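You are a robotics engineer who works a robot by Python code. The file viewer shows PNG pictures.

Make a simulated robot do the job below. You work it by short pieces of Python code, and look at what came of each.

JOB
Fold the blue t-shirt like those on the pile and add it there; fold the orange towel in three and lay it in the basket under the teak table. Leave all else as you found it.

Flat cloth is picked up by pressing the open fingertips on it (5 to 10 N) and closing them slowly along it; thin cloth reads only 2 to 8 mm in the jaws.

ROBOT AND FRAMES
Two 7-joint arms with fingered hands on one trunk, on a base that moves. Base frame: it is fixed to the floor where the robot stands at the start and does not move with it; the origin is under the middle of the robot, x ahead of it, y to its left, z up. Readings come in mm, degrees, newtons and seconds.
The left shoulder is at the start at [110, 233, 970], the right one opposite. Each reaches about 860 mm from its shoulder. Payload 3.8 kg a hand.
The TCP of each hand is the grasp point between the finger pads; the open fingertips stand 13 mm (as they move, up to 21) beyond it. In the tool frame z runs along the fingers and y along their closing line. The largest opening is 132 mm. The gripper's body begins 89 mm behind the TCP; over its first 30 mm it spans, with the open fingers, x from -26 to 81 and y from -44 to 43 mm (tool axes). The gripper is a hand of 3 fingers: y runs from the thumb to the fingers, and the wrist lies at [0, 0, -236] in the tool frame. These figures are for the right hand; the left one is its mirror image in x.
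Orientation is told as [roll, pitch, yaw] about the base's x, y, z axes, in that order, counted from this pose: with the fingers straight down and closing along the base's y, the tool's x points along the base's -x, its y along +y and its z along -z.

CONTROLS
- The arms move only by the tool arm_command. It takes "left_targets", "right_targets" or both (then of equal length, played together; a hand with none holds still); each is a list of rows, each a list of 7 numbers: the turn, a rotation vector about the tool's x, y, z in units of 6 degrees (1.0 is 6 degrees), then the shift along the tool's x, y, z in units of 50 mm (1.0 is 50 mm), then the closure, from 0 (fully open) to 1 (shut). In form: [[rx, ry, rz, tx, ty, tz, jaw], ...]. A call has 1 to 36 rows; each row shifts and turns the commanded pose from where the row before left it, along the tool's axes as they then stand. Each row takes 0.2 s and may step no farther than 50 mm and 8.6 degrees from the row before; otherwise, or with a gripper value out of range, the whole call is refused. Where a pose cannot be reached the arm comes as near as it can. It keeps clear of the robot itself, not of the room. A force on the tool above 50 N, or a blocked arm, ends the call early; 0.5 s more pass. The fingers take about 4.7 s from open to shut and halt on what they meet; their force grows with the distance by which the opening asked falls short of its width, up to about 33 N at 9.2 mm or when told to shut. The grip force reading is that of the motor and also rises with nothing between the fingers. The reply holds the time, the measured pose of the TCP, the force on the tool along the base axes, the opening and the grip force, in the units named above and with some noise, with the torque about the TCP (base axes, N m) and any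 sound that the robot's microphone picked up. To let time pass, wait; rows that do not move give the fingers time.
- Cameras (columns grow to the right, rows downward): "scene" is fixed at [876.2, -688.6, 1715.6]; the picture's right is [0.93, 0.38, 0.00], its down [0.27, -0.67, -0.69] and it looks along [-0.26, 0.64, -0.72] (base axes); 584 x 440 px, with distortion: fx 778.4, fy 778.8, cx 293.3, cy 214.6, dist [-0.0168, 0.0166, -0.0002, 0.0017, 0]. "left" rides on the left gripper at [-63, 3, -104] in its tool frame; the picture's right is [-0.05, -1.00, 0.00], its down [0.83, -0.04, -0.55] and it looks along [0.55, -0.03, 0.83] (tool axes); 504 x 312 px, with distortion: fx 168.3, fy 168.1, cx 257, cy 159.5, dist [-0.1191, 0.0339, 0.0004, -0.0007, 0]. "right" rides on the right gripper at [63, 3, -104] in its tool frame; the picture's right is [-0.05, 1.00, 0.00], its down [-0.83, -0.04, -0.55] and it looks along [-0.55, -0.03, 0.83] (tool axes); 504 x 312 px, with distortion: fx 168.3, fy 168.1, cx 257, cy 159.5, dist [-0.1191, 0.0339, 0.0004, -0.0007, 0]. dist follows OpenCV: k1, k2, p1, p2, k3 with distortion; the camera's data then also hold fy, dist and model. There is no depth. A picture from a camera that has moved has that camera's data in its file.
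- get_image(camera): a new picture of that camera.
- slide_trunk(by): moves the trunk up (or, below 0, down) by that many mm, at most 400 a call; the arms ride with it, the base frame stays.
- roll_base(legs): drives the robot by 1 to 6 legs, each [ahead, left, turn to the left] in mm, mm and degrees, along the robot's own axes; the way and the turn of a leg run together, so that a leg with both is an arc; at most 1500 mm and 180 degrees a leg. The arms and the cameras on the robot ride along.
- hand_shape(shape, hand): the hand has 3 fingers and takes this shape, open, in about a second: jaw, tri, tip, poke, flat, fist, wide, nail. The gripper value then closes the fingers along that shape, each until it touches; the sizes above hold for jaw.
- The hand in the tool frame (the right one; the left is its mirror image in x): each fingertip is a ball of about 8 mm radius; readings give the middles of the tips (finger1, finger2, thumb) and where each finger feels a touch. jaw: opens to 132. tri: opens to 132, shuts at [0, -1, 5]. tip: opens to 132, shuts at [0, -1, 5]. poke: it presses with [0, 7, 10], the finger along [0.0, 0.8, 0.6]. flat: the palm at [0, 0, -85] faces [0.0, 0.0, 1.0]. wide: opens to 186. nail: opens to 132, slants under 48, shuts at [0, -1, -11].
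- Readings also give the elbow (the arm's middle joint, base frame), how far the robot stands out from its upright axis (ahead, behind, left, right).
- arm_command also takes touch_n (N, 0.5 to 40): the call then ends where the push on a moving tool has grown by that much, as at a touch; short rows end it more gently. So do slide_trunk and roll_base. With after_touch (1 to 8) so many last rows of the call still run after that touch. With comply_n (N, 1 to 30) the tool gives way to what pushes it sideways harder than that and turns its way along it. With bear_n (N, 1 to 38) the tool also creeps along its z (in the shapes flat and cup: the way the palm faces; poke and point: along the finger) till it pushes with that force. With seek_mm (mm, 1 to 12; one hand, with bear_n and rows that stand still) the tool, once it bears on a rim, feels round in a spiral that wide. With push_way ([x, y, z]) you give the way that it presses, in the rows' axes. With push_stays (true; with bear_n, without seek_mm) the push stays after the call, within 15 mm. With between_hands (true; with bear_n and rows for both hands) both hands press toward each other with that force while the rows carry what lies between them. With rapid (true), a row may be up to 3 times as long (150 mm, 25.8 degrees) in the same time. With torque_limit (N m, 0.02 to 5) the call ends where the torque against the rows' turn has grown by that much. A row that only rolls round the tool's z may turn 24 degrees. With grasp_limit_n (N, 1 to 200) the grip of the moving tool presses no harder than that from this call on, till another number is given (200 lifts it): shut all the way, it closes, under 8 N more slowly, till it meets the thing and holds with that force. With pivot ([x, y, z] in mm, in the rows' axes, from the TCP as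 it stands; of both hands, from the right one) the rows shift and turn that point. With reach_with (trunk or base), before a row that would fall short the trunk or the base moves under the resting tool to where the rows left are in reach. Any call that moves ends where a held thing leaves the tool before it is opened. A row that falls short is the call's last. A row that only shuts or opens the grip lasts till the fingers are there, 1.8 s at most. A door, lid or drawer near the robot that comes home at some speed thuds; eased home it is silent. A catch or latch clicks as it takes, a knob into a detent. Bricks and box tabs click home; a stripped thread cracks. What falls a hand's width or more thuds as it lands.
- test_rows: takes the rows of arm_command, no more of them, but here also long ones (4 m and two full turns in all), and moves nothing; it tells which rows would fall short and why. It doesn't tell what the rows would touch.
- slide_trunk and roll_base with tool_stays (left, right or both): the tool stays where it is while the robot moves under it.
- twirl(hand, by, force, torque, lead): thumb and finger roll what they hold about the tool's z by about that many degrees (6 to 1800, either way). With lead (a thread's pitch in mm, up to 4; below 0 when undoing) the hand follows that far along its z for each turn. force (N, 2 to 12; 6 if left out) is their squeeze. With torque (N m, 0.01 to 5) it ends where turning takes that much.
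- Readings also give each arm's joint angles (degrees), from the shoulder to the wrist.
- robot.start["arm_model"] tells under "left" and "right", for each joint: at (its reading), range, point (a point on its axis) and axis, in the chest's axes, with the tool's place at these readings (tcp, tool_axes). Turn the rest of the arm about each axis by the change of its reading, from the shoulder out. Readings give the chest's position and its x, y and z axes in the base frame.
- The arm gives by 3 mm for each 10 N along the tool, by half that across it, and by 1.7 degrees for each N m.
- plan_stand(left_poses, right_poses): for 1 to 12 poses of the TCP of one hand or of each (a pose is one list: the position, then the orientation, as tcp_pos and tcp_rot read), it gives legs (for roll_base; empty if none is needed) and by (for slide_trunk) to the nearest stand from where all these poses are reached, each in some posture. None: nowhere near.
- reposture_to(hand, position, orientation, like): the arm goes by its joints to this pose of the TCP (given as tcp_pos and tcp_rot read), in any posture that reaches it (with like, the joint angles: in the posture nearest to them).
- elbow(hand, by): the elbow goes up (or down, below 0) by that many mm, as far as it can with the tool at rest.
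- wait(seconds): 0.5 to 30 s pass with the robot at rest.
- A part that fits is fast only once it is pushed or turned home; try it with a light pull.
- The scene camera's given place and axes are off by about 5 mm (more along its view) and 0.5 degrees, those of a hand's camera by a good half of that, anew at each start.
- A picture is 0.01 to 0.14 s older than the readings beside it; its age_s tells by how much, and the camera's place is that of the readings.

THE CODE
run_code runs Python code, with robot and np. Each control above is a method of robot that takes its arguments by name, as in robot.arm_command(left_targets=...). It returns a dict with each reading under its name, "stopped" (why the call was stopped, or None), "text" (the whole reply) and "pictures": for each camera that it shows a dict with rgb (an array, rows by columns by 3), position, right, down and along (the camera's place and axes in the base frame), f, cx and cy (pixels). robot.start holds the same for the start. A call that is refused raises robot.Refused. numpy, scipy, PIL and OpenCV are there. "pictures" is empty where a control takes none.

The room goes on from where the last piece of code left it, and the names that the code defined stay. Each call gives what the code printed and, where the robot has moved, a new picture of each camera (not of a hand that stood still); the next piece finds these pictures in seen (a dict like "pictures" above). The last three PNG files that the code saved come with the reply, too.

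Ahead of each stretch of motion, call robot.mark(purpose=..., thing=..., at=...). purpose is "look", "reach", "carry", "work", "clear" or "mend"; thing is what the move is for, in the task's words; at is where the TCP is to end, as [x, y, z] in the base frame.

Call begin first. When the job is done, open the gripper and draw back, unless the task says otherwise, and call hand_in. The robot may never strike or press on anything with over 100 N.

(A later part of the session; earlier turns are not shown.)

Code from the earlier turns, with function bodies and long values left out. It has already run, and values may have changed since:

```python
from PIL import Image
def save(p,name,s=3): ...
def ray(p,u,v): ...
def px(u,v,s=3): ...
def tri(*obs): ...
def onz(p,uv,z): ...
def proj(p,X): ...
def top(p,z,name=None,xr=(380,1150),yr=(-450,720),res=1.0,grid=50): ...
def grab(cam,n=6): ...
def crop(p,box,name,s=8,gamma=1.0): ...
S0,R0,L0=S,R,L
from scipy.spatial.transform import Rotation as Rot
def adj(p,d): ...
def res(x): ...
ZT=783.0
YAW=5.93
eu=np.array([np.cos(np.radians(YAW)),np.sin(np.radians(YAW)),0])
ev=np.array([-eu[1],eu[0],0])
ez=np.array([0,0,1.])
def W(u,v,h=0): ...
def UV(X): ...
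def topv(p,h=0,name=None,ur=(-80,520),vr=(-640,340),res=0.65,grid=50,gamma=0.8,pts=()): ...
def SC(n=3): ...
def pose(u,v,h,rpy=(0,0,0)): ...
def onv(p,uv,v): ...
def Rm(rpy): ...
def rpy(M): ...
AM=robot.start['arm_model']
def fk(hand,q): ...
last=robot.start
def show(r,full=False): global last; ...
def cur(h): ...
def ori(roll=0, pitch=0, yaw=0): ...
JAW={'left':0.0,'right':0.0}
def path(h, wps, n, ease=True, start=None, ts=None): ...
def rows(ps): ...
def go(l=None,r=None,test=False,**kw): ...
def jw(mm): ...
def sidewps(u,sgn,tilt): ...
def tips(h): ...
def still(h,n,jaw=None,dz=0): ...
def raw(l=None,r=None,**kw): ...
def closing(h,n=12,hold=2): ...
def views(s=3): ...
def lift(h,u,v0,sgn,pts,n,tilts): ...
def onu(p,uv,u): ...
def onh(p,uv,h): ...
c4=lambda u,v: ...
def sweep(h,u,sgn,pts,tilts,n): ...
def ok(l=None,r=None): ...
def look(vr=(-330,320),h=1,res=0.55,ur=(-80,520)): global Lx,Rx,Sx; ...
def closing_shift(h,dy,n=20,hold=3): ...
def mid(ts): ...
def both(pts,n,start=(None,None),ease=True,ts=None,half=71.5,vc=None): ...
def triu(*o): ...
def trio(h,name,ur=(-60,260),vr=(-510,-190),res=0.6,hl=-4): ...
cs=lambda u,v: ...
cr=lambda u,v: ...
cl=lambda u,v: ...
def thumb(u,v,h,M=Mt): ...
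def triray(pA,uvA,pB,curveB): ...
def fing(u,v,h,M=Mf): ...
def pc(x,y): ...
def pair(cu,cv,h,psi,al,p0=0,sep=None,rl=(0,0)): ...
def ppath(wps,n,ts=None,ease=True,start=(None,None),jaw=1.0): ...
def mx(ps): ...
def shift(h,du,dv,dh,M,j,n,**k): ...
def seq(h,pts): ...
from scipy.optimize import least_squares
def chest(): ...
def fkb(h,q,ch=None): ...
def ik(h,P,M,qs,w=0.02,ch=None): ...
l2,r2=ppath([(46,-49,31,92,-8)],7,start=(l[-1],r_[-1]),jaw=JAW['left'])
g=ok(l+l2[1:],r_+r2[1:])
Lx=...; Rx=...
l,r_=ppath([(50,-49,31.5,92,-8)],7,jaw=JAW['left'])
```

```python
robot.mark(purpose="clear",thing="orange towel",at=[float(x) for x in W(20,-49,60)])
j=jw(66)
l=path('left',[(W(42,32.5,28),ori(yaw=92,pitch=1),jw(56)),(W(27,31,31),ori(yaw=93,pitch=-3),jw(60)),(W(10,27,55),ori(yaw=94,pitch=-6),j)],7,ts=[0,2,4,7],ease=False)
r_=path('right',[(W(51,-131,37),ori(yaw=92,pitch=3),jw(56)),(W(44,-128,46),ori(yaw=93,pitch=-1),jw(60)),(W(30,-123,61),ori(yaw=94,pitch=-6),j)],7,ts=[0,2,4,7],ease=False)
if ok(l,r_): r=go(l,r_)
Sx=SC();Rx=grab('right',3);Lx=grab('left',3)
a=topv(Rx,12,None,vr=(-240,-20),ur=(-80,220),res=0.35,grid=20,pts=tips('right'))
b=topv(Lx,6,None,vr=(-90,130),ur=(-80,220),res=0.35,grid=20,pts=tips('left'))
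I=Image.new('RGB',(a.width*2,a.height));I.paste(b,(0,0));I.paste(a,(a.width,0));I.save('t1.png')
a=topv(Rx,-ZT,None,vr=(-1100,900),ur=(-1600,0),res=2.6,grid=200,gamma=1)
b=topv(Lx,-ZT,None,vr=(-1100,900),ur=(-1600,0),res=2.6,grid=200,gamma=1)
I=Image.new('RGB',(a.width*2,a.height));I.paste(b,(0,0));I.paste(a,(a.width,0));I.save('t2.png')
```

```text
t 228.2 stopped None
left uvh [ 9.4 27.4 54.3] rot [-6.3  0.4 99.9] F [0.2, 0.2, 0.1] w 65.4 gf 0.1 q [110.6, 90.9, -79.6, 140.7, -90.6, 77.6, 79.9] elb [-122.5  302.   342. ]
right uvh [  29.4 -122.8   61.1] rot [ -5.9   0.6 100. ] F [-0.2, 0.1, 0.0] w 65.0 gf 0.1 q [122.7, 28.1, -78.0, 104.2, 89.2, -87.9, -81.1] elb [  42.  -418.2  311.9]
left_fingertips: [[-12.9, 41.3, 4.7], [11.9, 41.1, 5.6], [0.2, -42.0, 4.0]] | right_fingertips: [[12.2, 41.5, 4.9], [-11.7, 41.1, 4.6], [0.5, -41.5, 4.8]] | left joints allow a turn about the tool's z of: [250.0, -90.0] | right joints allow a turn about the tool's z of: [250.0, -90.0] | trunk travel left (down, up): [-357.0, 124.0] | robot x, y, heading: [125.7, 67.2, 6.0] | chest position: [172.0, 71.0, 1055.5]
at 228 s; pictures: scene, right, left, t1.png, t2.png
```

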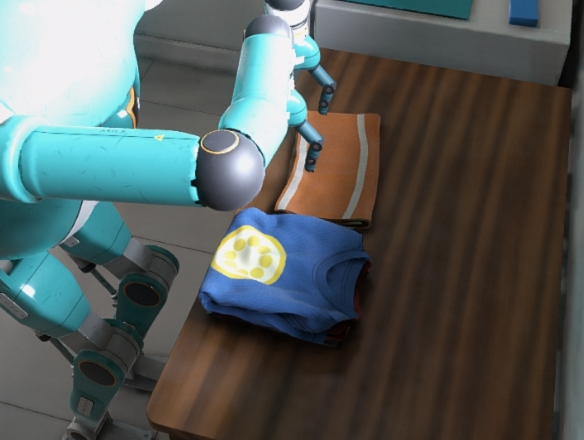

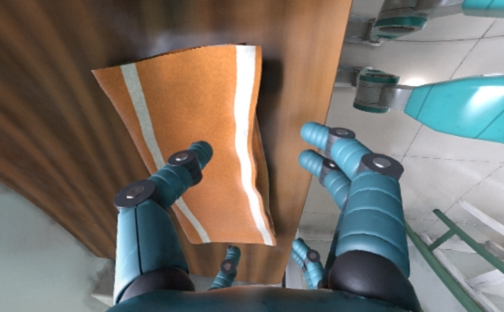

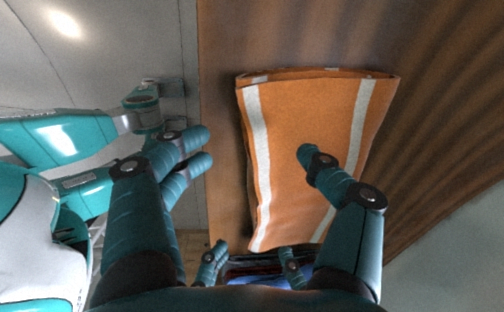

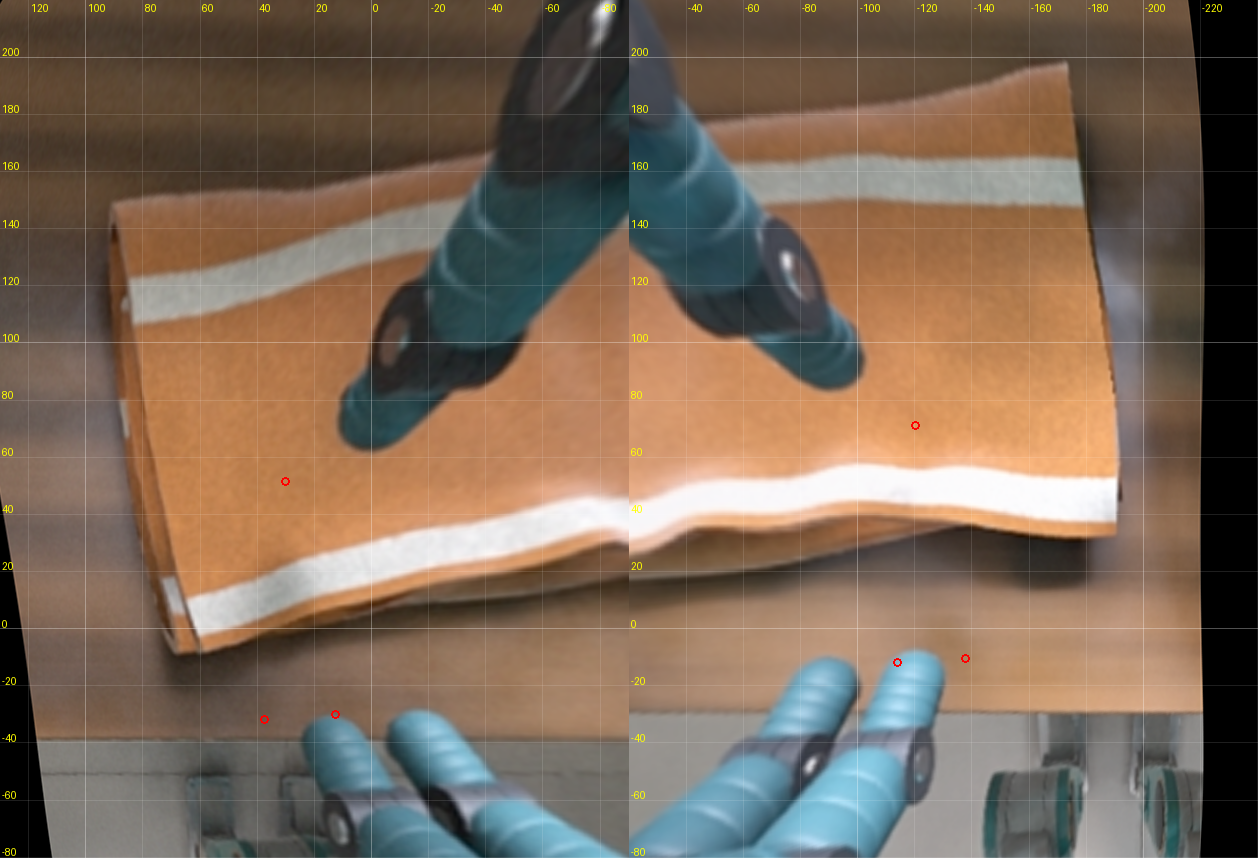

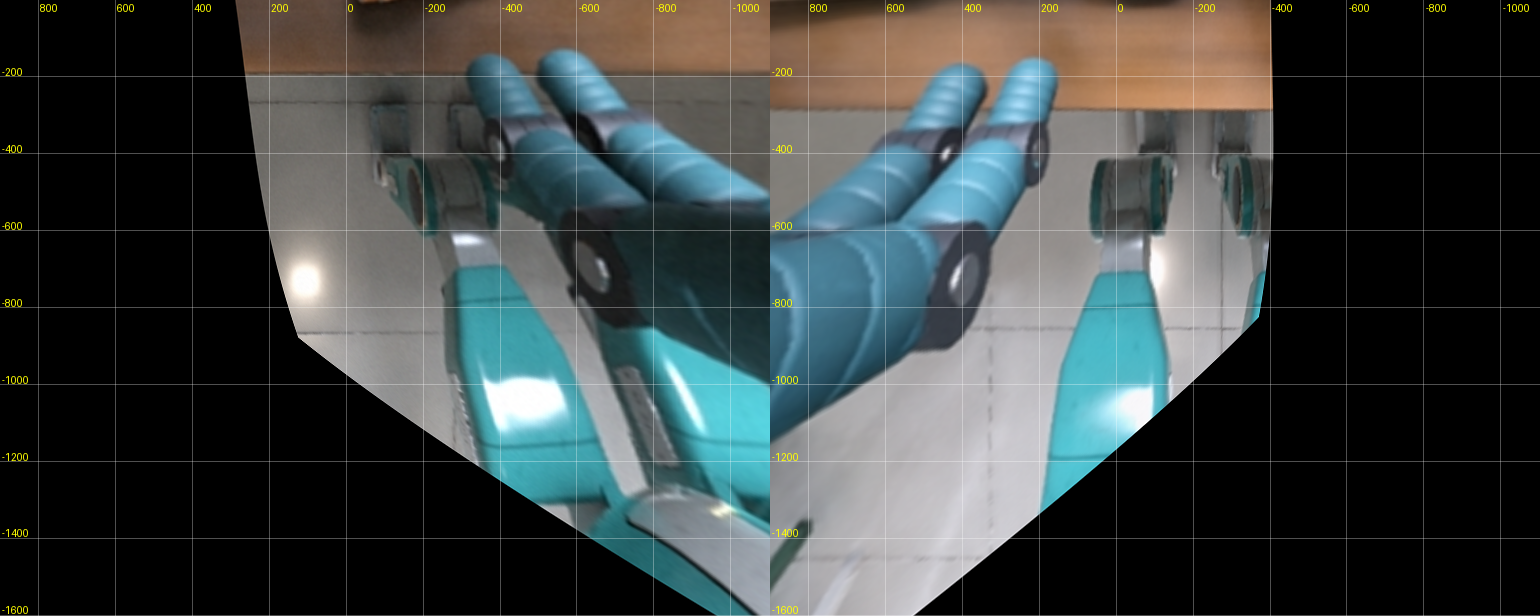

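```python
st=robot.start
print({k:st[k] for k in st if k in('chest position','chest axes','trunk travel left (down, up)','stands out')})
print(last.get('stands out'))
c,A=chest()
for du,dv in ((-225,0),(-225,60),(-185,60),(-260,60)):
    ch=(c+du*eu+dv*ev,A);print('base shift',du,dv)
    for h,v in (('left',15),('right',-131)):
        q=np.array(last[h+'_joint angles'])
        q=np.array([110,60,-80,100,-85,80,55.]) if h=='left' else q
        for th,u_,h_ in ((5,30,25),(40,-25,0),(77,-52,-10)):
            q,e=ik(h,W(u_,v,h_),ori(yaw=90,pitch=-th),q,ch=ch);pts=fkb(h,q,ch)[2]
            print('  ',h,th,np.round(q),round(e,1),'elbow',np.round(UV(pts[3])))
crop(R0,(0,0,504,312),'a.png',3,0.6)
```

```text
{'trunk travel left (down, up)': [-257.0, 225.0], 'stands out': [530.0, 300.0, 540.0, 480.0], 'chest position': [62.3, -0.1, 961.4], 'chest axes': [[0.8195, 0.0, -0.573], [0.0, 1.0, 0.0], [0.573, 0.0, 0.8195]]}
[480.0, 280.0, 580.0, 300.0]
base shift -225 0
   left 5 [110.  61. -81.  79. -88.  79.  43.] 0.0 elbow [-229.  193.  295.]
   left 40 [  90.   76.  -74.  124. -142.   67.   84.] 0.0 elbow [-301.  277.  254.]
   left 77 [  22.  -23.   18.  127. -164.   41.  -37.] 2.8 elbow [-550.  -92.  -37.]
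   right 5 [ 120.   15.  -79.   42.   89.  -84. -127.] 0.0 elbow [-194. -350.  275.]
   right 40 [111.  26. -85.  95.  43. -85. -80.] 0.0 elbow [-184. -424.  239.]
   right 77 [ 107.   15. -106.   99.    4. -105.  -57.] 0.0 elbow [-200. -379.  189.]
base shift -225 60
   left 5 [113.  54. -81.  78. -89.  80.  49.] 0.0 elbow [-210.  216.  293.]
   left 40 [  95.   66.  -77.  123. -143.   75.   89.] 0.0 elbow [-260.  296.  242.]
   left 77 [ 130.   25. -147.  125. -164.  102.  166.] 30.4 elbow [-186.   60.  321.]
   right 5 [ 117.   27.  -80.   58.   89.  -83. -124.] 0.0 elbow [-181. -361.  279.]
   right 40 [107.  36. -83. 105.  41. -85. -81.] 0.0 elbow [-186. -425.  234.]
   right 77 [ 102.   26. -104.  109.   -4. -106.  -60.] 0.0 elbow [-196. -384.  177.]
base shift -185 60
   left 5 [112.  59. -81.  90. -90.  80.  56.] 0.0 elbow [-182.  242.  297.]
   left 40 [  95.   68.  -79.  131. -145.   79.   94.] 0.0 elbow [-226.  303.  244.]
   left 77 [ 127.   23. -147.  131. -164.  111.  169.] 25.5 elbow [-145.   52.  305.]
   right 5 [ 117.   32.  -80.   72.   88.  -83. -114.] 0.0 elbow [-141. -389.  283.]
   right 40 [109.  36. -86. 113.  41. -89. -74.] 0.0 elbow [-145. -422.  240.]
   right 77 [ 104.   22. -109.  114.   -1. -114.  -55.] 0.0 elbow [-155. -362.  184.]
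base shift -260 60
   left 5 [113.  48. -81.  65. -88.  80.  42.] 0.0 elbow [-233.  188.  288.]
   left 40 [  95.   64.  -75.  115. -141.   72.   84.] 0.0 elbow [-289.  287.  237.]
   left 77 [ 131.   27. -147.  119. -164.   95.  164.] 33.6 elbow [-222.   65.  330.]
   right 5 [ 118.   20.  -79.   39.   89.  -83. -135.] 0.0 elbow [-222. -321.  274.]
   right 40 [106.  35. -81.  98.  40. -82. -87.] 0.0 elbow [-222. -423.  227.]
   right 77 [  99.   28. -100.  104.   -7.  -99.  -64.] 0.0 elbow [-235. -399.  168.]
at 228 s; pictures: a.png
```

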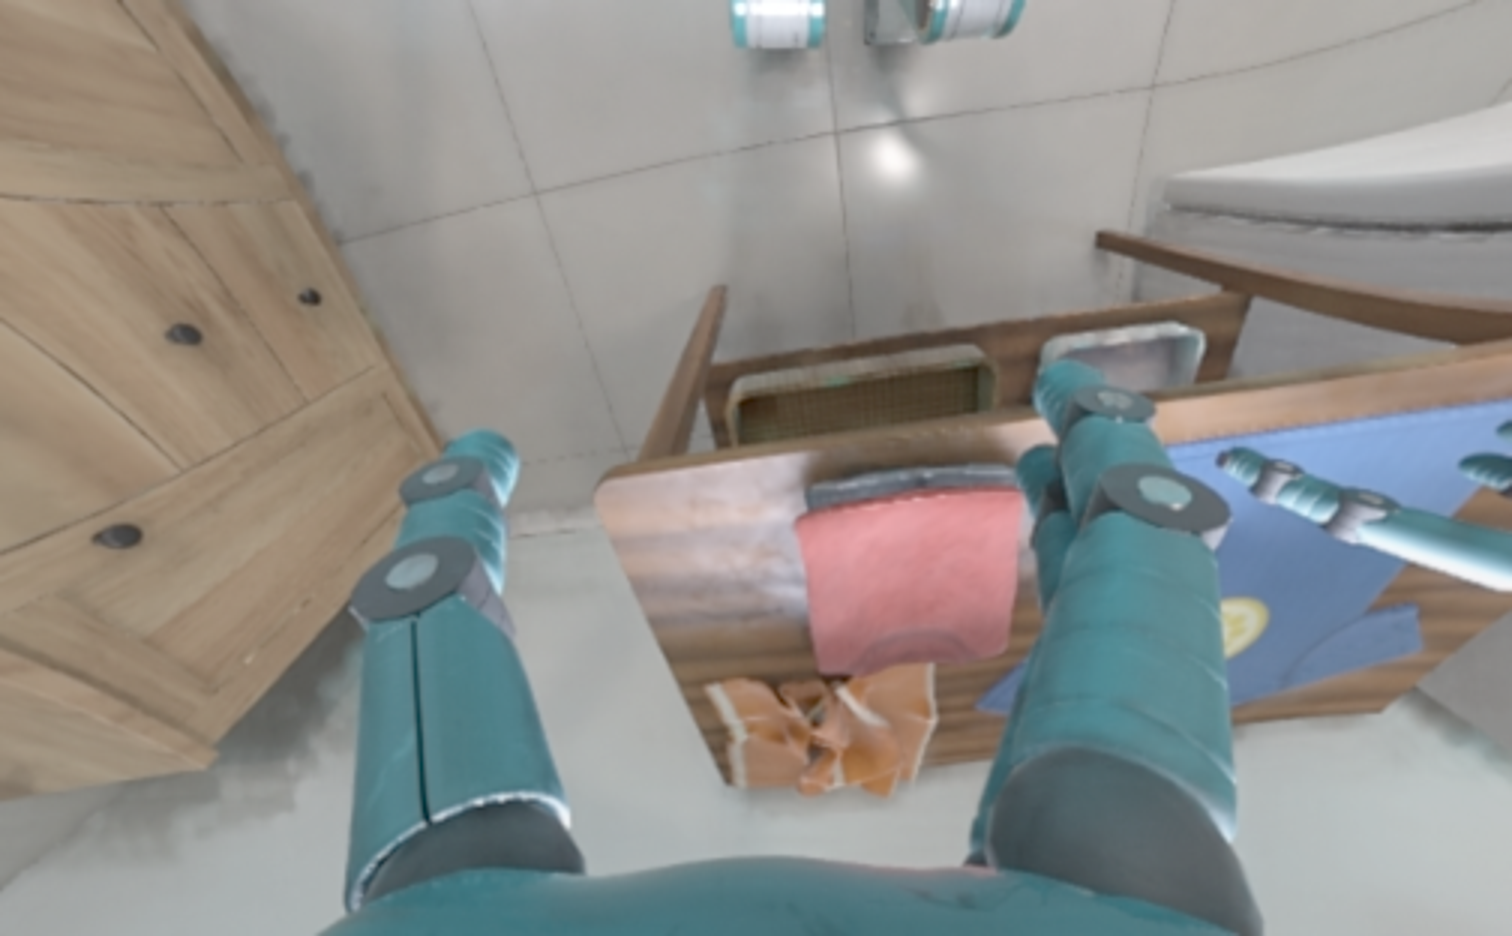

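```python
def ik_free(h,P,M,qs,ch,sw=None):
    qs=np.array(qs,float)
    def f(q):
        p,R,pts=fkb(h,q,ch);e=np.r_[p-P,5*np.degrees(Rot.from_matrix(M.T@R).as_rotvec()),0.002*(q-qs)]
        if sw is not None:e=np.r_[e,3*(swivel(h,pts)-sw)]
        return e
    s=least_squares(f,qs);return s.x,np.linalg.norm(s.fun[:6])
def swivel(h,pts):
    S,E,Wr=pts[1],pts[3],pts[5];a=(Wr-S)/np.linalg.norm(Wr-S)
    d=-ez-a*(-ez@a);d/=np.linalg.norm(d);o=np.cross(a,d)*(1 if h=='left' else -1)
    e=E-S;return np.degrees(np.arctan2(e@o,e@d))
c,A=chest()
for du,dv,dz in ((-225,0,0),(-300,0,0),(-300,0,-150),(-360,0,0)):
    ch=(c+du*eu+dv*ev+dz*ez,A);print('base shift',du,dv,dz)
    for sw in (100,80,60,40):
        q=np.array([110,60,-80,100,-85,80,55.]);o=[]
        for th,u_,h_ in ((5,30,25),(25,0,12),(45,-30,0),(60,-45,-5),(75,-52,-10)):
            q,e=ik_free('left',W(u_,15,h_),ori(yaw=90,pitch=-th),q,ch,sw)
            o.append('%d:%s%s'%(th,np.round(q[[0,1,2,3,4,5]]).astype(int).tolist(),'!' if e>2 else ''))
        print('  sw',sw,' '.join(o[:1]+o[2:]))
```

```text
base shift -225 0 0
  sw 100 5:[111, 61, -83, 79, -87, 78] 45:[90, 77, -78, 128, -151, 68] 60:[80, 75, -80, 133, -180, 74] 75:[71, 71, -83, 130, -207, 80]
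  sw 80 5:[97, 57, -57, 79, -102, 92] 45:[65, 68, -46, 127, -152, 77] 60:[55, 67, -48, 132, -180, 74] 75:[48, 64, -54, 130, -208, 71]
  sw 60 5:[87, 48, -35, 78, -117, 104] 45:[52, 54, -26, 126, -157, 85] 60:[41, 53, -29, 131, -180, 74] 75:[33, 51, -34, 129, -208, 62]
  sw 40 5:[81, 37, -16, 78, -135, 115] 45:[46, 38, -13, 126, -164, 91] 60:[34, 37, -16, 131, -182, 73] 75:[24, 36, -20, 128, -204, 54]
base shift -300 0 0
  sw 100 5:[114, 46, -84, 48, -84, 80] 45:[95, 71, -80, 111, -145, 60] 60:[86, 71, -80, 118, -174, 64] 75:[77, 68, -82, 117, -201, 70]
  sw 80 5:[106, 44, -62, 48, -102, 88] 45:[74, 64, -50, 111, -148, 69] 60:[63, 64, -50, 118, -174, 66] 75:[56, 61, -54, 117, -202, 63]
  sw 60 5:[99, 39, -40, 47, -120, 96] 45:[61, 52, -29, 110, -154, 78] 60:[50, 51, -30, 117, -175, 67] 75:[43, 49, -33, 116, -201, 56]
  sw 40 5:[96, 32, -21, 47, -139, 103] 45:[55, 37, -14, 110, -162, 84] 60:[44, 36, -15, 117, -177, 69] 75:[35, 35, -19, 116, -199, 50]
base shift -300 0 -150
  sw 100 5:[128, 46, -86, 39, -78, 93] 45:[116, 79, -81, 114, -123, 66] 60:[105, 81, -78, 127, -150, 67] 75:[94, 80, -77, 131, -178, 72]
  sw 80 5:[122, 44, -64, 39, -97, 100] 45:[90, 71, -46, 114, -129, 80] 60:[78, 72, -42, 126, -151, 77] 75:[67, 71, -43, 130, -177, 73]
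  sw 60 5:[116, 40, -43, 39, -116, 107] 45:[78, 58, -25, 113, -138, 93] 60:[65, 58, -22, 125, -156, 85] 75:[55, 56, -24, 130, -178, 74]
  sw 40 5:[113, 35, -23, 38, -136, 113] 45:[73, 42, -10, 113, -150, 103] 60:[60, 41, -9, 125, -163, 91] 75:[49, 39, -11, 129, -180, 74]
base shift -360 0 0
  sw 100 5:[115, 29, -84, 11, -82, 80]! 45:[98, 65, -81, 96, -140, 53] 60:[90, 67, -80, 105, -170, 56] 75:[82, 64, -81, 105, -197, 61]
  sw 80 5:[115, 29, -80, 11, -86, 80]! 45:[81, 60, -54, 96, -144, 63] 60:[71, 60, -53, 105, -170, 59] 75:[63, 58, -55, 105, -198, 56]
  sw 60 5:[115, 29, -80, 11, -86, 80]! 45:[69, 49, -32, 95, -151, 72] 60:[58, 49, -32, 104, -172, 62] 75:[51, 47, -34, 104, -198, 51]
  sw 40 5:[115, 29, -80, 11, -86, 80]! 45:[63, 36, -16, 95, -160, 78] 60:[52, 35, -16, 104, -175, 63] 75:[44, 33, -18, 104, -196, 46]
at 228 s; pictures: none, as the robot has not moved
```

```python
def chm(bu,bv,z):
    k=(1056.8-z)/95.4;pt=np.radians(28.4+6.56*k);xo=45.7+16.6*k
    T=Rot.from_euler('z',YAW,degrees=True).as_matrix()
    return W(bu+xo,bv,z-ZT),T@Rot.from_euler('y',pt).as_matrix()
print(UV(np.array([125.7,67.2,0])),UV(chest()[0]))
def scan(ch,poses,sw=95):
    for h,sg in (('left',1),('right',-1)):
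        q=np.array([110,60,-80,100,-85,80,55.]) if h=='left' else np.array([120,30,-80,80,89,-85,-100.]);o=[]
        rg=np.array(AM[h]['range'])
        for th,u_,v_,h_ in poses:
            q,e=ik_free(h,W(u_,v_+73*sg,h_),ori(yaw=90,pitch=-th),q,ch,sw)
            m=np.minimum(q-rg[:,0],rg[:,1]-q);o.append('%d:q%d %d%s'%(th,m.argmin()+1,m.min(),'!' if e>2 else ''))
        print('    ',h,' | '.join(o))
PF=((5,45,-58,25),(25,0,-58,12),(45,-30,-58,0),(60,-45,-58,-5),(75,-52,-58,-10))
PB=((70,-100,-330,0),(72,-60,-330,-115),(72,60,-330,-115),(70,220,-330,-125),(60,170,-330,-230),(50,90,-330,-305))
for bu,bv,z in ((-600,-150,800),(-600,-100,800),(-560,-130,800),(-600,-130,760),(-560,-130,760)):
    print(bu,bv,z);scan(chm(bu,bv,z),PF)
for bu,bv,z in ((-600,-330,705),(-560,-330,705),(-560,-250,705),(-560,-180,705),(-520,-330,705)):
    print('basket',bu,bv,z);scan(chm(bu,bv,z),PB)
```

```text
[-373.7 -206.8 -783. ] [-327.2 -207.8  272.5]
-600 -150 800
     left 5:q6 10 | 25:q1 11 | 45:q4 12 | 60:q4 -1 | 75:q4 -10
     right 5:q6 8 | 25:q1 14 | 45:q6 10 | 60:q6 2 | 75:q6 -6
-600 -100 800
     left 5:q6 10 | 25:q1 13 | 45:q4 15 | 60:q4 2 | 75:q4 -5
     right 5:q6 9 | 25:q1 14 | 45:q6 13 | 60:q6 4 | 75:q6 -4
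-560 -130 800
     left 5:q1 10 | 25:q1 11 | 45:q4 6 | 60:q4 -6 | 75:q4 -15
     right 5:q6 9 | 25:q6 13 | 45:q6 6 | 60:q6 -4 | 75:q6 -14
-600 -130 760
     left 5:q1 3 | 25:q1 2 | 45:q1 8 | 60:q4 2 | 75:q4 -7
     right 5:q1 4 | 25:q1 7 | 45:q6 9 | 60:q6 1 | 75:q6 -7
-560 -130 760
     left 5:q1 1 | 25:q1 1 | 45:q1 7 | 60:q4 -3 | 75:q4 -14
     right 5:q1 4 | 25:q1 7 | 45:q6 4 | 60:q6 -5 | 75:q6 -15
basket -600 -330 705
     left 70:q6 -12 | 72:q6 -5 | 72:q5 10 | 70:q5 11 | 60:q5 13 | 50:q5 17
     right 70:q6 -12 | 72:q6 -5 | 72:q4 15 | 70:q1 25 | 60:q1 33 | 50:q4 31
basket -560 -330 705
     left 70:q6 -22 | 72:q6 -15 | 72:q4 8 | 70:q5 11 | 60:q5 12 | 50:q5 16
     right 70:q6 -22 | 72:q6 -15 | 72:q4 8 | 70:q1 25 | 60:q1 33 | 50:q4 23
basket -560 -250 705
     left 70:q6 -25 | 72:q6 -18 | 72:q6 6 | 70:q5 10 | 60:q5 13 | 50:q5 18
     right 70:q4 -10 | 72:q4 -19 | 72:q4 1 | 70:q1 28 | 60:q4 28 | 50:q4 17
basket -560 -180 705
     left 70:q6 -23 | 72:q6 -16 | 72:q6 5 | 70:q5 10 | 60:q5 14 | 50:q5 20
     right 70:q1 -66 | 72:q4 -23 | 72:q4 0 | 70:q1 30 | 60:q4 26 | 50:q4 15
basket -520 -330 705
     left 70:q6 -34 | 72:q6 -26 | 72:q4 2 | 70:q5 11 | 60:q5 12 | 50:q5 15
     right 70:q6 -34 | 72:q6 -26 | 72:q4 2 | 70:q1 25 | 60:q4 25 | 50:q4 15
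at 228 s; pictures: none, as the robot has not moved
```

```python
PF=((6,45,-58,25),(25,-15,-58,12),(45,-30,-58,0),(60,-42,-58,-5),(72,-48,-58,-10))
for bu,bv,z in ((-660,-70,830),(-660,-70,800),(-690,-70,830),(-690,-70,800),(-660,-120,800),(-640,-70,780)):
  for sw in (95,75):
    print(bu,bv,z,sw);scan(chm(bu,bv,z),PF,sw)
PB=((60,-90,-330,30),(62,-70,-330,-115),(68,60,-330,-115),(68,220,-330,-125),(60,170,-330,-230),(50,90,-330,-305))
for bu,bv,z in ((-690,-330,705),(-660,-330,705),(-660,-280,705)):
  for sw in (95,75):
    print('basket',bu,bv,z,sw);scan(chm(bu,bv,z),PB,sw)
```

```text
-660 -70 830 95
     left 6:q6 12 | 25:q1 20 | 45:q6 25 | 60:q4 15 | 72:q5 7
     right 6:q6 12 | 25:q1 20 | 45:q6 23 | 60:q4 18 | 72:q4 12
-660 -70 830 75
     left 6:q6 5 | 25:q6 8 | 45:q6 10 | 60:q6 8 | 72:q5 -1
     right 6:q6 6 | 25:q6 8 | 45:q6 8 | 60:q6 6 | 72:q6 6
-660 -70 800 95
     left 6:q6 9 | 25:q1 14 | 45:q1 20 | 60:q4 16 | 72:q4 9
     right 6:q6 9 | 25:q1 14 | 45:q1 20 | 60:q6 17 | 72:q4 11
-660 -70 800 75
     left 6:q6 3 | 25:q6 6 | 45:q6 8 | 60:q6 6 | 72:q5 3
     right 6:q6 4 | 25:q6 6 | 45:q6 6 | 60:q6 4 | 72:q6 4
-690 -70 830 95
     left 6:q4 8! | 25:q1 20 | 45:q1 26 | 60:q4 21 | 72:q5 7
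     right 6:q4 9! | 25:q1 20 | 45:q1 26 | 60:q6 23 | 72:q4 17
-690 -70 830 75
     left 6:q4 8! | 25:q6 11 | 45:q6 14 | 60:q6 13 | 72:q5 -1
     right 6:q4 8! | 25:q6 11 | 45:q6 13 | 60:q6 12 | 72:q6 12
-690 -70 800 95
     left 6:q4 8! | 25:q1 14 | 45:q1 20 | 60:q4 21 | 72:q5 11
     right 6:q4 9! | 25:q1 14 | 45:q1 20 | 60:q6 21 | 72:q4 17
-690 -70 800 75
     left 6:q4 8! | 25:q6 9 | 45:q6 12 | 60:q6 11 | 72:q5 2
     right 6:q4 8! | 25:q6 9 | 45:q6 10 | 60:q6 9 | 72:q6 10
-660 -120 800 95
     left 6:q6 10 | 25:q1 13 | 45:q1 20 | 60:q4 11 | 72:q4 4
     right 6:q4 9! | 25:q1 14 | 45:q6 19 | 60:q6 13 | 72:q6 8
-660 -120 800 75
     left 6:q6 2 | 25:q6 8 | 45:q6 11 | 60:q6 11 | 72:q4 5
     right 6:q4 8! | 25:q6 5 | 45:q6 5 | 60:q6 2 | 72:q6 1
-640 -70 780 95
     left 6:q6 8 | 25:q1 10 | 45:q1 16 | 60:q4 13 | 72:q4 5
     right 6:q6 7 | 25:q1 10 | 45:q1 16 | 60:q6 13 | 72:q6 7
-640 -70 780 75
     left 6:q6 0 | 25:q6 3 | 45:q6 4 | 60:q6 1 | 72:q6 0
     right 6:q6 0 | 25:q6 3 | 45:q6 2 | 60:q6 0 | 72:q6 -1
basket -690 -330 705 95
     left 60:q1 3 | 62:q4 12 | 68:q5 15 | 68:q5 19 | 60:q5 17 | 50:q5 21
     right 60:q1 3 | 62:q4 12 | 68:q1 23 | 68:q1 24 | 60:q1 32 | 50:q1 36
basket -690 -330 705 75
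     left 60:q6 -3 | 62:q6 3 | 68:q5 6 | 68:q5 9 | 60:q5 8 | 50:q5 12
     right 60:q6 -3 | 62:q6 3 | 68:q6 26 | 68:q1 34 | 60:q1 44 | 50:q6 39
basket -660 -330 705 95
     left 60:q1 3 | 62:q4 7 | 68:q5 15 | 68:q5 17 | 60:q5 16 | 50:q5 19
     right 60:q1 3 | 62:q4 7 | 68:q1 23 | 68:q1 24 | 60:q1 32 | 50:q1 37
basket -660 -330 705 75
     left 60:q6 -9 | 62:q6 -2 | 68:q5 6 | 68:q5 7 | 60:q5 7 | 50:q5 11
     right 60:q6 -9 | 62:q6 -2 | 68:q6 21 | 68:q1 36 | 60:q6 44 | 50:q6 35
basket -660 -280 705 95
     left 60:q6 2 | 62:q6 6 | 68:q5 15 | 68:q5 16 | 60:q5 16 | 50:q5 20
     right 60:q1 0 | 62:q4 2 | 68:q1 25 | 68:q1 25 | 60:q1 34 | 50:q1 40
basket -660 -280 705 75
     left 60:q6 -12 | 62:q6 -5 | 68:q5 4 | 68:q5 5 | 60:q5 5 | 50:q5 10
     right 60:q6 -4 | 62:q6 2 | 68:q6 25 | 68:q1 39 | 60:q6 46 | 50:q6 37
at 228 s; pictures: none, as the robot has not moved
```

```python
robot.mark(purpose="reach",thing="orange towel",at=[float(x) for x in W(30,-58,30)])
r=show(robot.roll_base(legs=[[-286,137,0]],tool_stays='both'))
r=show(robot.slide_trunk(by=-245,tool_stays='both'))
print(UV(np.array(last['robot x, y, heading'][:2]+[0])),UV(chest()[0]),last['chest axes'],last['stands out'])
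Sx=SC();Rx=grab('right',3);Lx=grab('left',3)
a=topv(Rx,12,None,vr=(-240,-20),ur=(-80,220),res=0.35,grid=20,pts=tips('right'))
b=topv(Lx,6,None,vr=(-90,130),ur=(-80,220),res=0.35,grid=20,pts=tips('left'))
I=Image.new('RGB',(a.width*2,a.height));I.paste(b,(0,0));I.paste(a,(a.width,0));I.save('t1.png')
```

```text
t 235.1 stopped None
left uvh [ 9.6 25.7 54.2] rot [-6.2  0.4 99.9] F [-0.2, 0.3, 0.1] w 65.4 gf 0.0 q [117.0, 40.0, -79.8, 59.3, -89.0, 83.4, 48.9] elb [-248.4  213.5  297.9]
right uvh [  29.9 -124.4   61.6] rot [ -6.    0.4 100.1] F [-0.3, -0.1, -0.1] w 65.0 gf 0.0 q [118.8, 28.4, -76.8, 42.0, 89.0, -85.9, -144.4] elb [-242.4 -292.1  292. ]
left_fingertips: [[-12.9, 41.3, 4.7], [11.9, 41.1, 5.6], [0.2, -42.0, 4.0]] | right_fingertips: [[12.2, 41.5, 4.9], [-11.7, 41.1, 4.6], [0.5, -41.5, 4.8]] | trunk travel left (down, up): [-357.0, 124.0] | robot x, y, heading: [-170.5, 170.2, 6.2] | chest position: [-127.1, 175.3, 1056.6]
t 239.8 stopped None
left uvh [ 9.6 25.6 54.7] rot [-6.2  0.3 99.9] F [-0.1, 0.1, 0.2] w 65.4 gf 0.1 q [152.6, 46.4, -71.7, 58.0, -84.0, 109.9, 50.5] elb [-216.8  207.1  163. ]
right uvh [  30.2 -124.5   61.7] rot [ -5.9   0.2 100.1] F [-0.2, 0.0, 0.0] w 65.0 gf 0.0 q [154.9, 34.1, -71.1, 39.2, 91.6, -110.3, -144.1] elb [-214.4 -281.8  169.1]
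left_fingertips: [[-12.9, 41.3, 4.7], [11.9, 41.1, 5.6], [0.2, -42.0, 4.0]] | right_fingertips: [[12.2, 41.5, 4.9], [-11.7, 41.1, 4.6], [0.5, -41.5, 4.8]] | trunk travel left (down, up): [-112.0, 369.0] | robot x, y, heading: [-170.5, 170.1, 6.2] | chest position: [-70.9, 181.0, 815.1]
[-657.6  -73.9 -783. ] [-557.5  -73.3   32.1] [[0.7203, 0.0772, -0.6894], [-0.1066, 0.9943, 0.0], [0.6854, 0.0735, 0.7244]] [760.0, 300.0, 360.0, 300.0]
at 240 s; pictures: scene, t1.png
```

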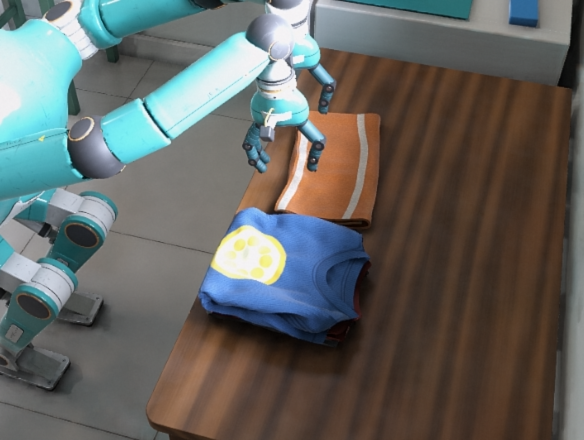

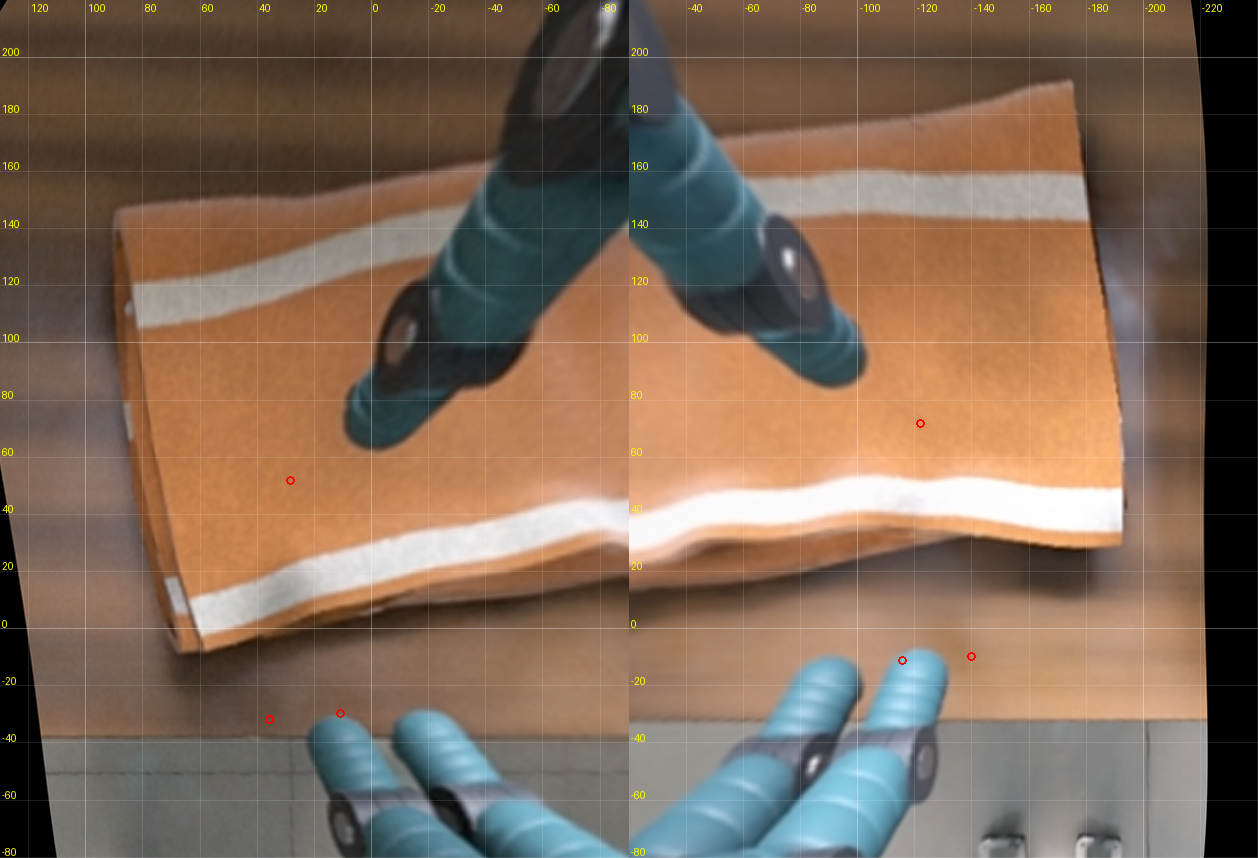

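```python
def tp(h,u,v,z,th,yaw=90,L=None):
    M=ori(yaw=yaw,pitch=-th);t=np.array([0,-29.5,4.2]) if L is None else np.array(L)
    return W(u,v,z)-M@t,M
VL,VR=12,-134
j=jw(42)
l=path('left',[tp('left',47,VL+2,36,4,93)+(jw(45),),tp('left',47,VL,17,4,93)+(j,)],7)
r_=path('right',[tp('right',77,VR+2,42,4,93)+(jw(45),),tp('right',77,VR,23,4,93)+(j,)],7)
def f1(h,v,edge,z,start,n,th0=4,th1=72,pre=None):
    out=[start];
    for s in np.arange(1,n+1)/n:
        th=th0+(th1-th0)*s
        out.append(tp(h,edge-13+59*np.cos(np.radians(th)),v,z,th)+(start[2],))
    return out
la=path('left',[tp('left',5.5,VL,11.5,4)+(j,)],5,start=l[-1]);ra=path('right',[tp('right',10,VR,17,4)+(j,)],5,start=r_[-1])
lb=f1('left',VL,-40.5,11.5,la[-1],14);rb=f1('right',VR,-36,17,ra[-1],14)
g=ok(l+la[1:]+lb[1:],r_+ra[1:]+rb[1:]);print(g,mx(lb))
```

```text
True (4.9, 2.9)
at 240 s; pictures: scene
```

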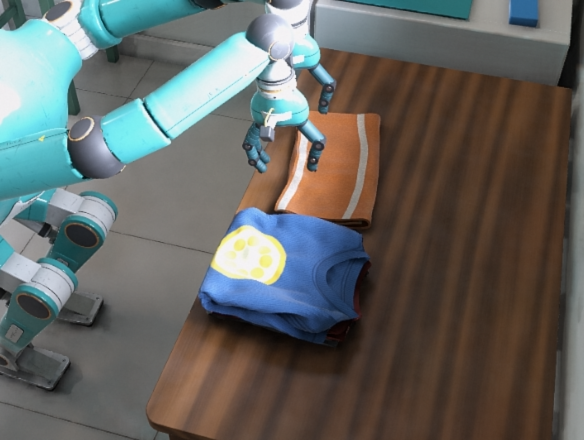

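```python
l=path('left',[tp('left',47,VL+2,40,4,93)+(j,),tp('left',47,VL,24,4,93)+(j,)],8,ts=[0,5,8],ease=False)
r_=path('right',[tp('right',77,VR+2,46,4,93)+(j,),tp('right',77,VR,30,4,93)+(j,)],8,ts=[0,5,8],ease=False)
r=go(l,r_)
print(np.round(tips('left'),1),np.round(tips('right'),1))
l=path('left',[tp('left',47,VL,13,4,93)+(j,)],3);r_=path('right',[tp('right',77,VR,18.5,4,93)+(j,)],3)
r=raw(rows(l)+still('left',2),rows(r_)+still('right',2))
print(np.round(tips('left'),1),np.round(tips('right'),1))
Rx=grab('right',3);Lx=grab('left',3);crop(Rx,(130,40,400,290),'b.png',4,0.9);crop(Lx,(130,40,400,290),'c.png',4,0.9)
```

```text
t 241.8 stopped None
left uvh [17.3 10.7 25.9] rot [-4.1  0.2 98.9] F [0.2, 0.3, 0.1] w 41.4 gf 0.0 q [150.3, 43.3, -72.3, 54.9, -84.1, 108.4, 48.8] elb [-209.3  192.2  150. ]
right uvh [  47.6 -136.1   31.8] rot [-4.2  0.5 99.1] F [-0.2, 0.1, 0.1] w 42.6 gf 0.1 q [152.4, 32.5, -71.5, 33.8, 89.9, -109.0, -147.8] elb [-208.5 -274.3  153. ]
left_fingertips: [[-12.8, 29.4, 5.0], [11.2, 29.4, 4.9], [-0.1, -29.3, 4.0]] | right_fingertips: [[12.8, 29.2, 5.1], [-12.5, 29.2, 5.4], [0.0, -30.5, 4.3]] | left joints allow a turn about the tool's z of: [220.0, -120.0] | right joints allow a turn about the tool's z of: [320.0, -20.0] | trunk travel left (down, up): [-112.0, 369.0] | robot x, y, heading: [-170.5, 170.2, 6.2] | chest position: [-70.9, 181.0, 815.1]
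[[-12.3  21.9  18.8]
 [-11.1  -2.   18.9]
 [ 46.8  12.3  24. ]] [[  19.6 -150.6   24.7]
 [  18.2 -125.3   24.2]
 [  78.3 -134.5   29.7]]
t 242.9 stopped None
left uvh [17.  10.  15.2] rot [-4.1  0.2 98.9] F [0.2, 0.2, 0.6] w 41.4 gf 0.0 q [149.1, 44.0, -72.3, 56.8, -84.2, 107.4, 49.8] elb [-207.6  197.2  144.2]
right uvh [  46.9 -135.    20.8] rot [-4.1  0.  98.6] F [-0.1, 0.0, 0.5] w 42.6 gf 0.0 q [150.8, 33.9, -70.8, 37.4, 90.1, -108.1, -145.3] elb [-205.6 -283.8  145.9]
left_mean force: [0.04, 0.27, 0.46] | left_fingertips: [[-12.8, 29.4, 5.0], [11.2, 29.4, 4.9], [-0.1, -29.3, 4.0]] | right_mean force: [-0.26, 0.04, 0.24] | right_fingertips: [[12.8, 29.2, 5.1], [-12.5, 29.2, 5.4], [0.0, -30.5, 4.3]] | left joints allow a turn about the tool's z of: [220.0, -120.0] | right joints allow a turn about the tool's z of: [310.0, -20.0] | trunk travel left (down, up): [-112.0, 369.0] | robot x, y, heading: [-170.5, 170.1, 6.2] | chest position: [-70.9, 181.0, 815.1]
[[-12.6  21.3   8.1]
 [-11.3  -2.7   8.2]
 [ 46.5  11.6  13.3]] [[  18.8 -149.1   13.6]
 [  17.6 -123.8   13.3]
 [  77.6 -133.5   18.7]]
at 243 s; pictures: scene, right, left, b.png, c.png
```

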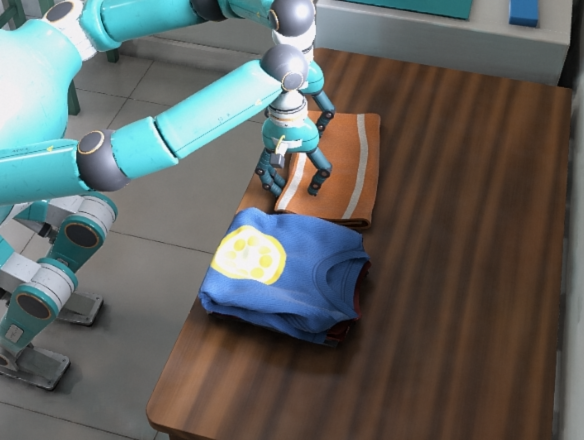

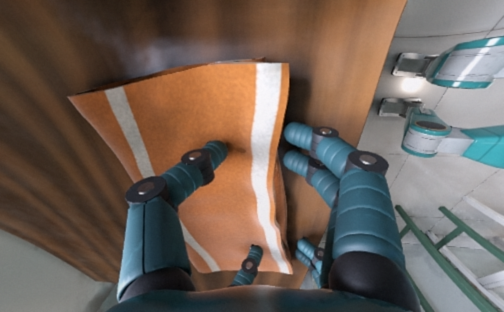

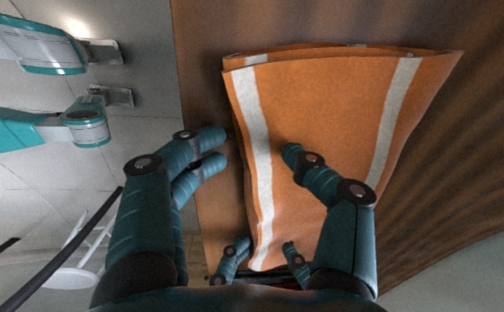

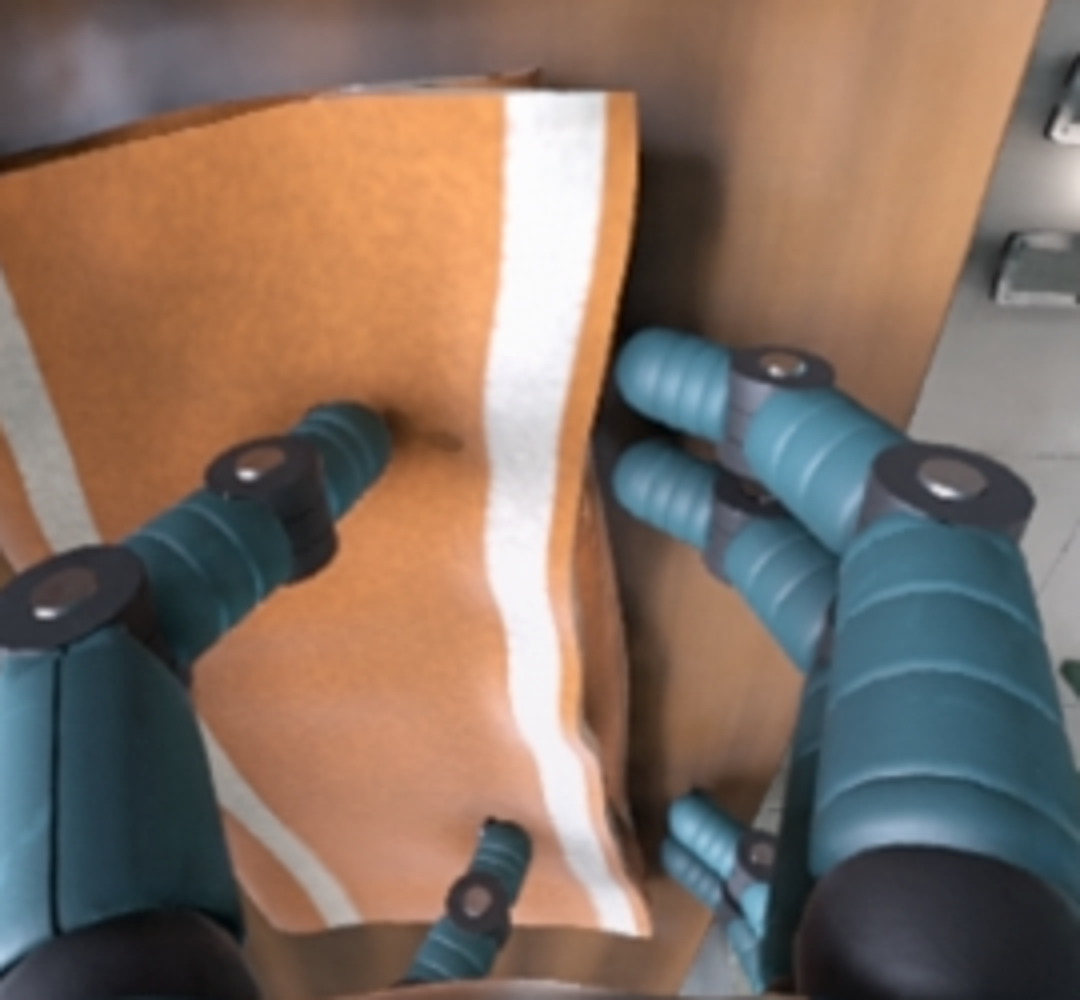

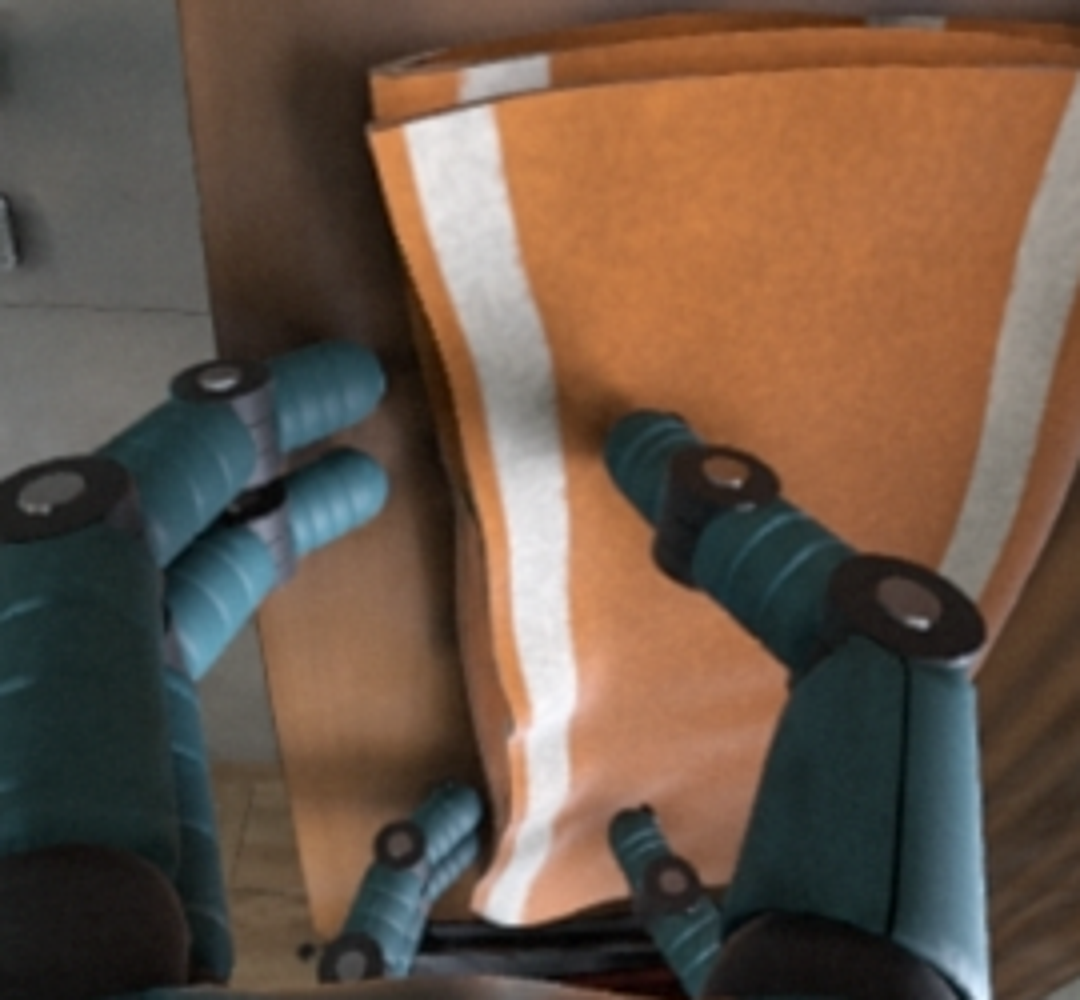

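```python
robot.mark(purpose="work",thing="orange towel",at=[float(x) for x in W(-50,-61,0)])
la=path('left',[tp('left',45,VL,11.3,3,93)+(j,),tp('left',5.5,VL,11.3,4)+(j,)],7,ts=[0,1.2,7],ease=False)
ra=path('right',[tp('right',75,VR,16.5,3,93)+(j,),tp('right',10,VR,16.5,4)+(j,)],7,ts=[0,1.2,7],ease=False)
r=go(la,ra)
print(np.round(tips('left'),1),np.round(tips('right'),1))
Rx=grab('right',3);Lx=grab('left',3);crop(Rx,(130,40,400,290),'b.png',4,0.9);crop(Lx,(130,40,400,290),'c.png',4,0.9)
a=topv(Rx,0,None,vr=(-220,-60),ur=(-80,60),res=0.2,grid=10,pts=tips('right'))
b=topv(Lx,-6,None,vr=(-60,100),ur=(-80,60),res=0.2,grid=10,pts=tips('left'))
I=Image.new('RGB',(a.width*2,a.height));I.paste(b,(0,0));I.paste(a,(a.width,0));I.save('t1.png')
```

```text
t 244.8 stopped None
left uvh [-23.5  12.5  13.4] rot [-4.   0.  96.3] F [0.8, 0.2, 1.5] w 42.1 gf 0.1 q [148.2, 49.9, -70.0, 71.7, -81.1, 108.4, 56.8] elb [-212.3  230.8  138.9]
right uvh [ -19.5 -134.6   19.6] rot [-3.8  0.3 95.9] F [0.6, -0.3, 1.1] w 42.2 gf 0.1 q [148.4, 45.3, -67.9, 66.9, 96.6, -110.4, -123.4] elb [-205.1 -349.3  138. ]
left_fingertips: [[-12.8, 29.4, 5.0], [11.2, 29.4, 4.9], [-0.2, -30.5, 3.8]] | right_fingertips: [[12.8, 29.2, 5.1], [-12.5, 29.2, 5.4], [0.0, -30.5, 4.3]] | left joints allow a turn about the tool's z of: [230.0, -120.0] | right joints allow a turn about the tool's z of: [300.0, -40.0] | trunk travel left (down, up): [-112.0, 369.0] | robot x, y, heading: [-170.4, 170.2, 6.2] | chest position: [-69.8, 181.0, 811.8]
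[[-52.6  25.1   6.4]
 [-52.4   1.1   6.5]
 [  7.2  12.9  11.7]] [[ -48.3 -147.4   12.6]
 [ -48.3 -122.1   12.2]
 [  11.2 -134.6   17.3]]
at 245 s; pictures: scene, right, left, b.png, c.png, t1.png
```

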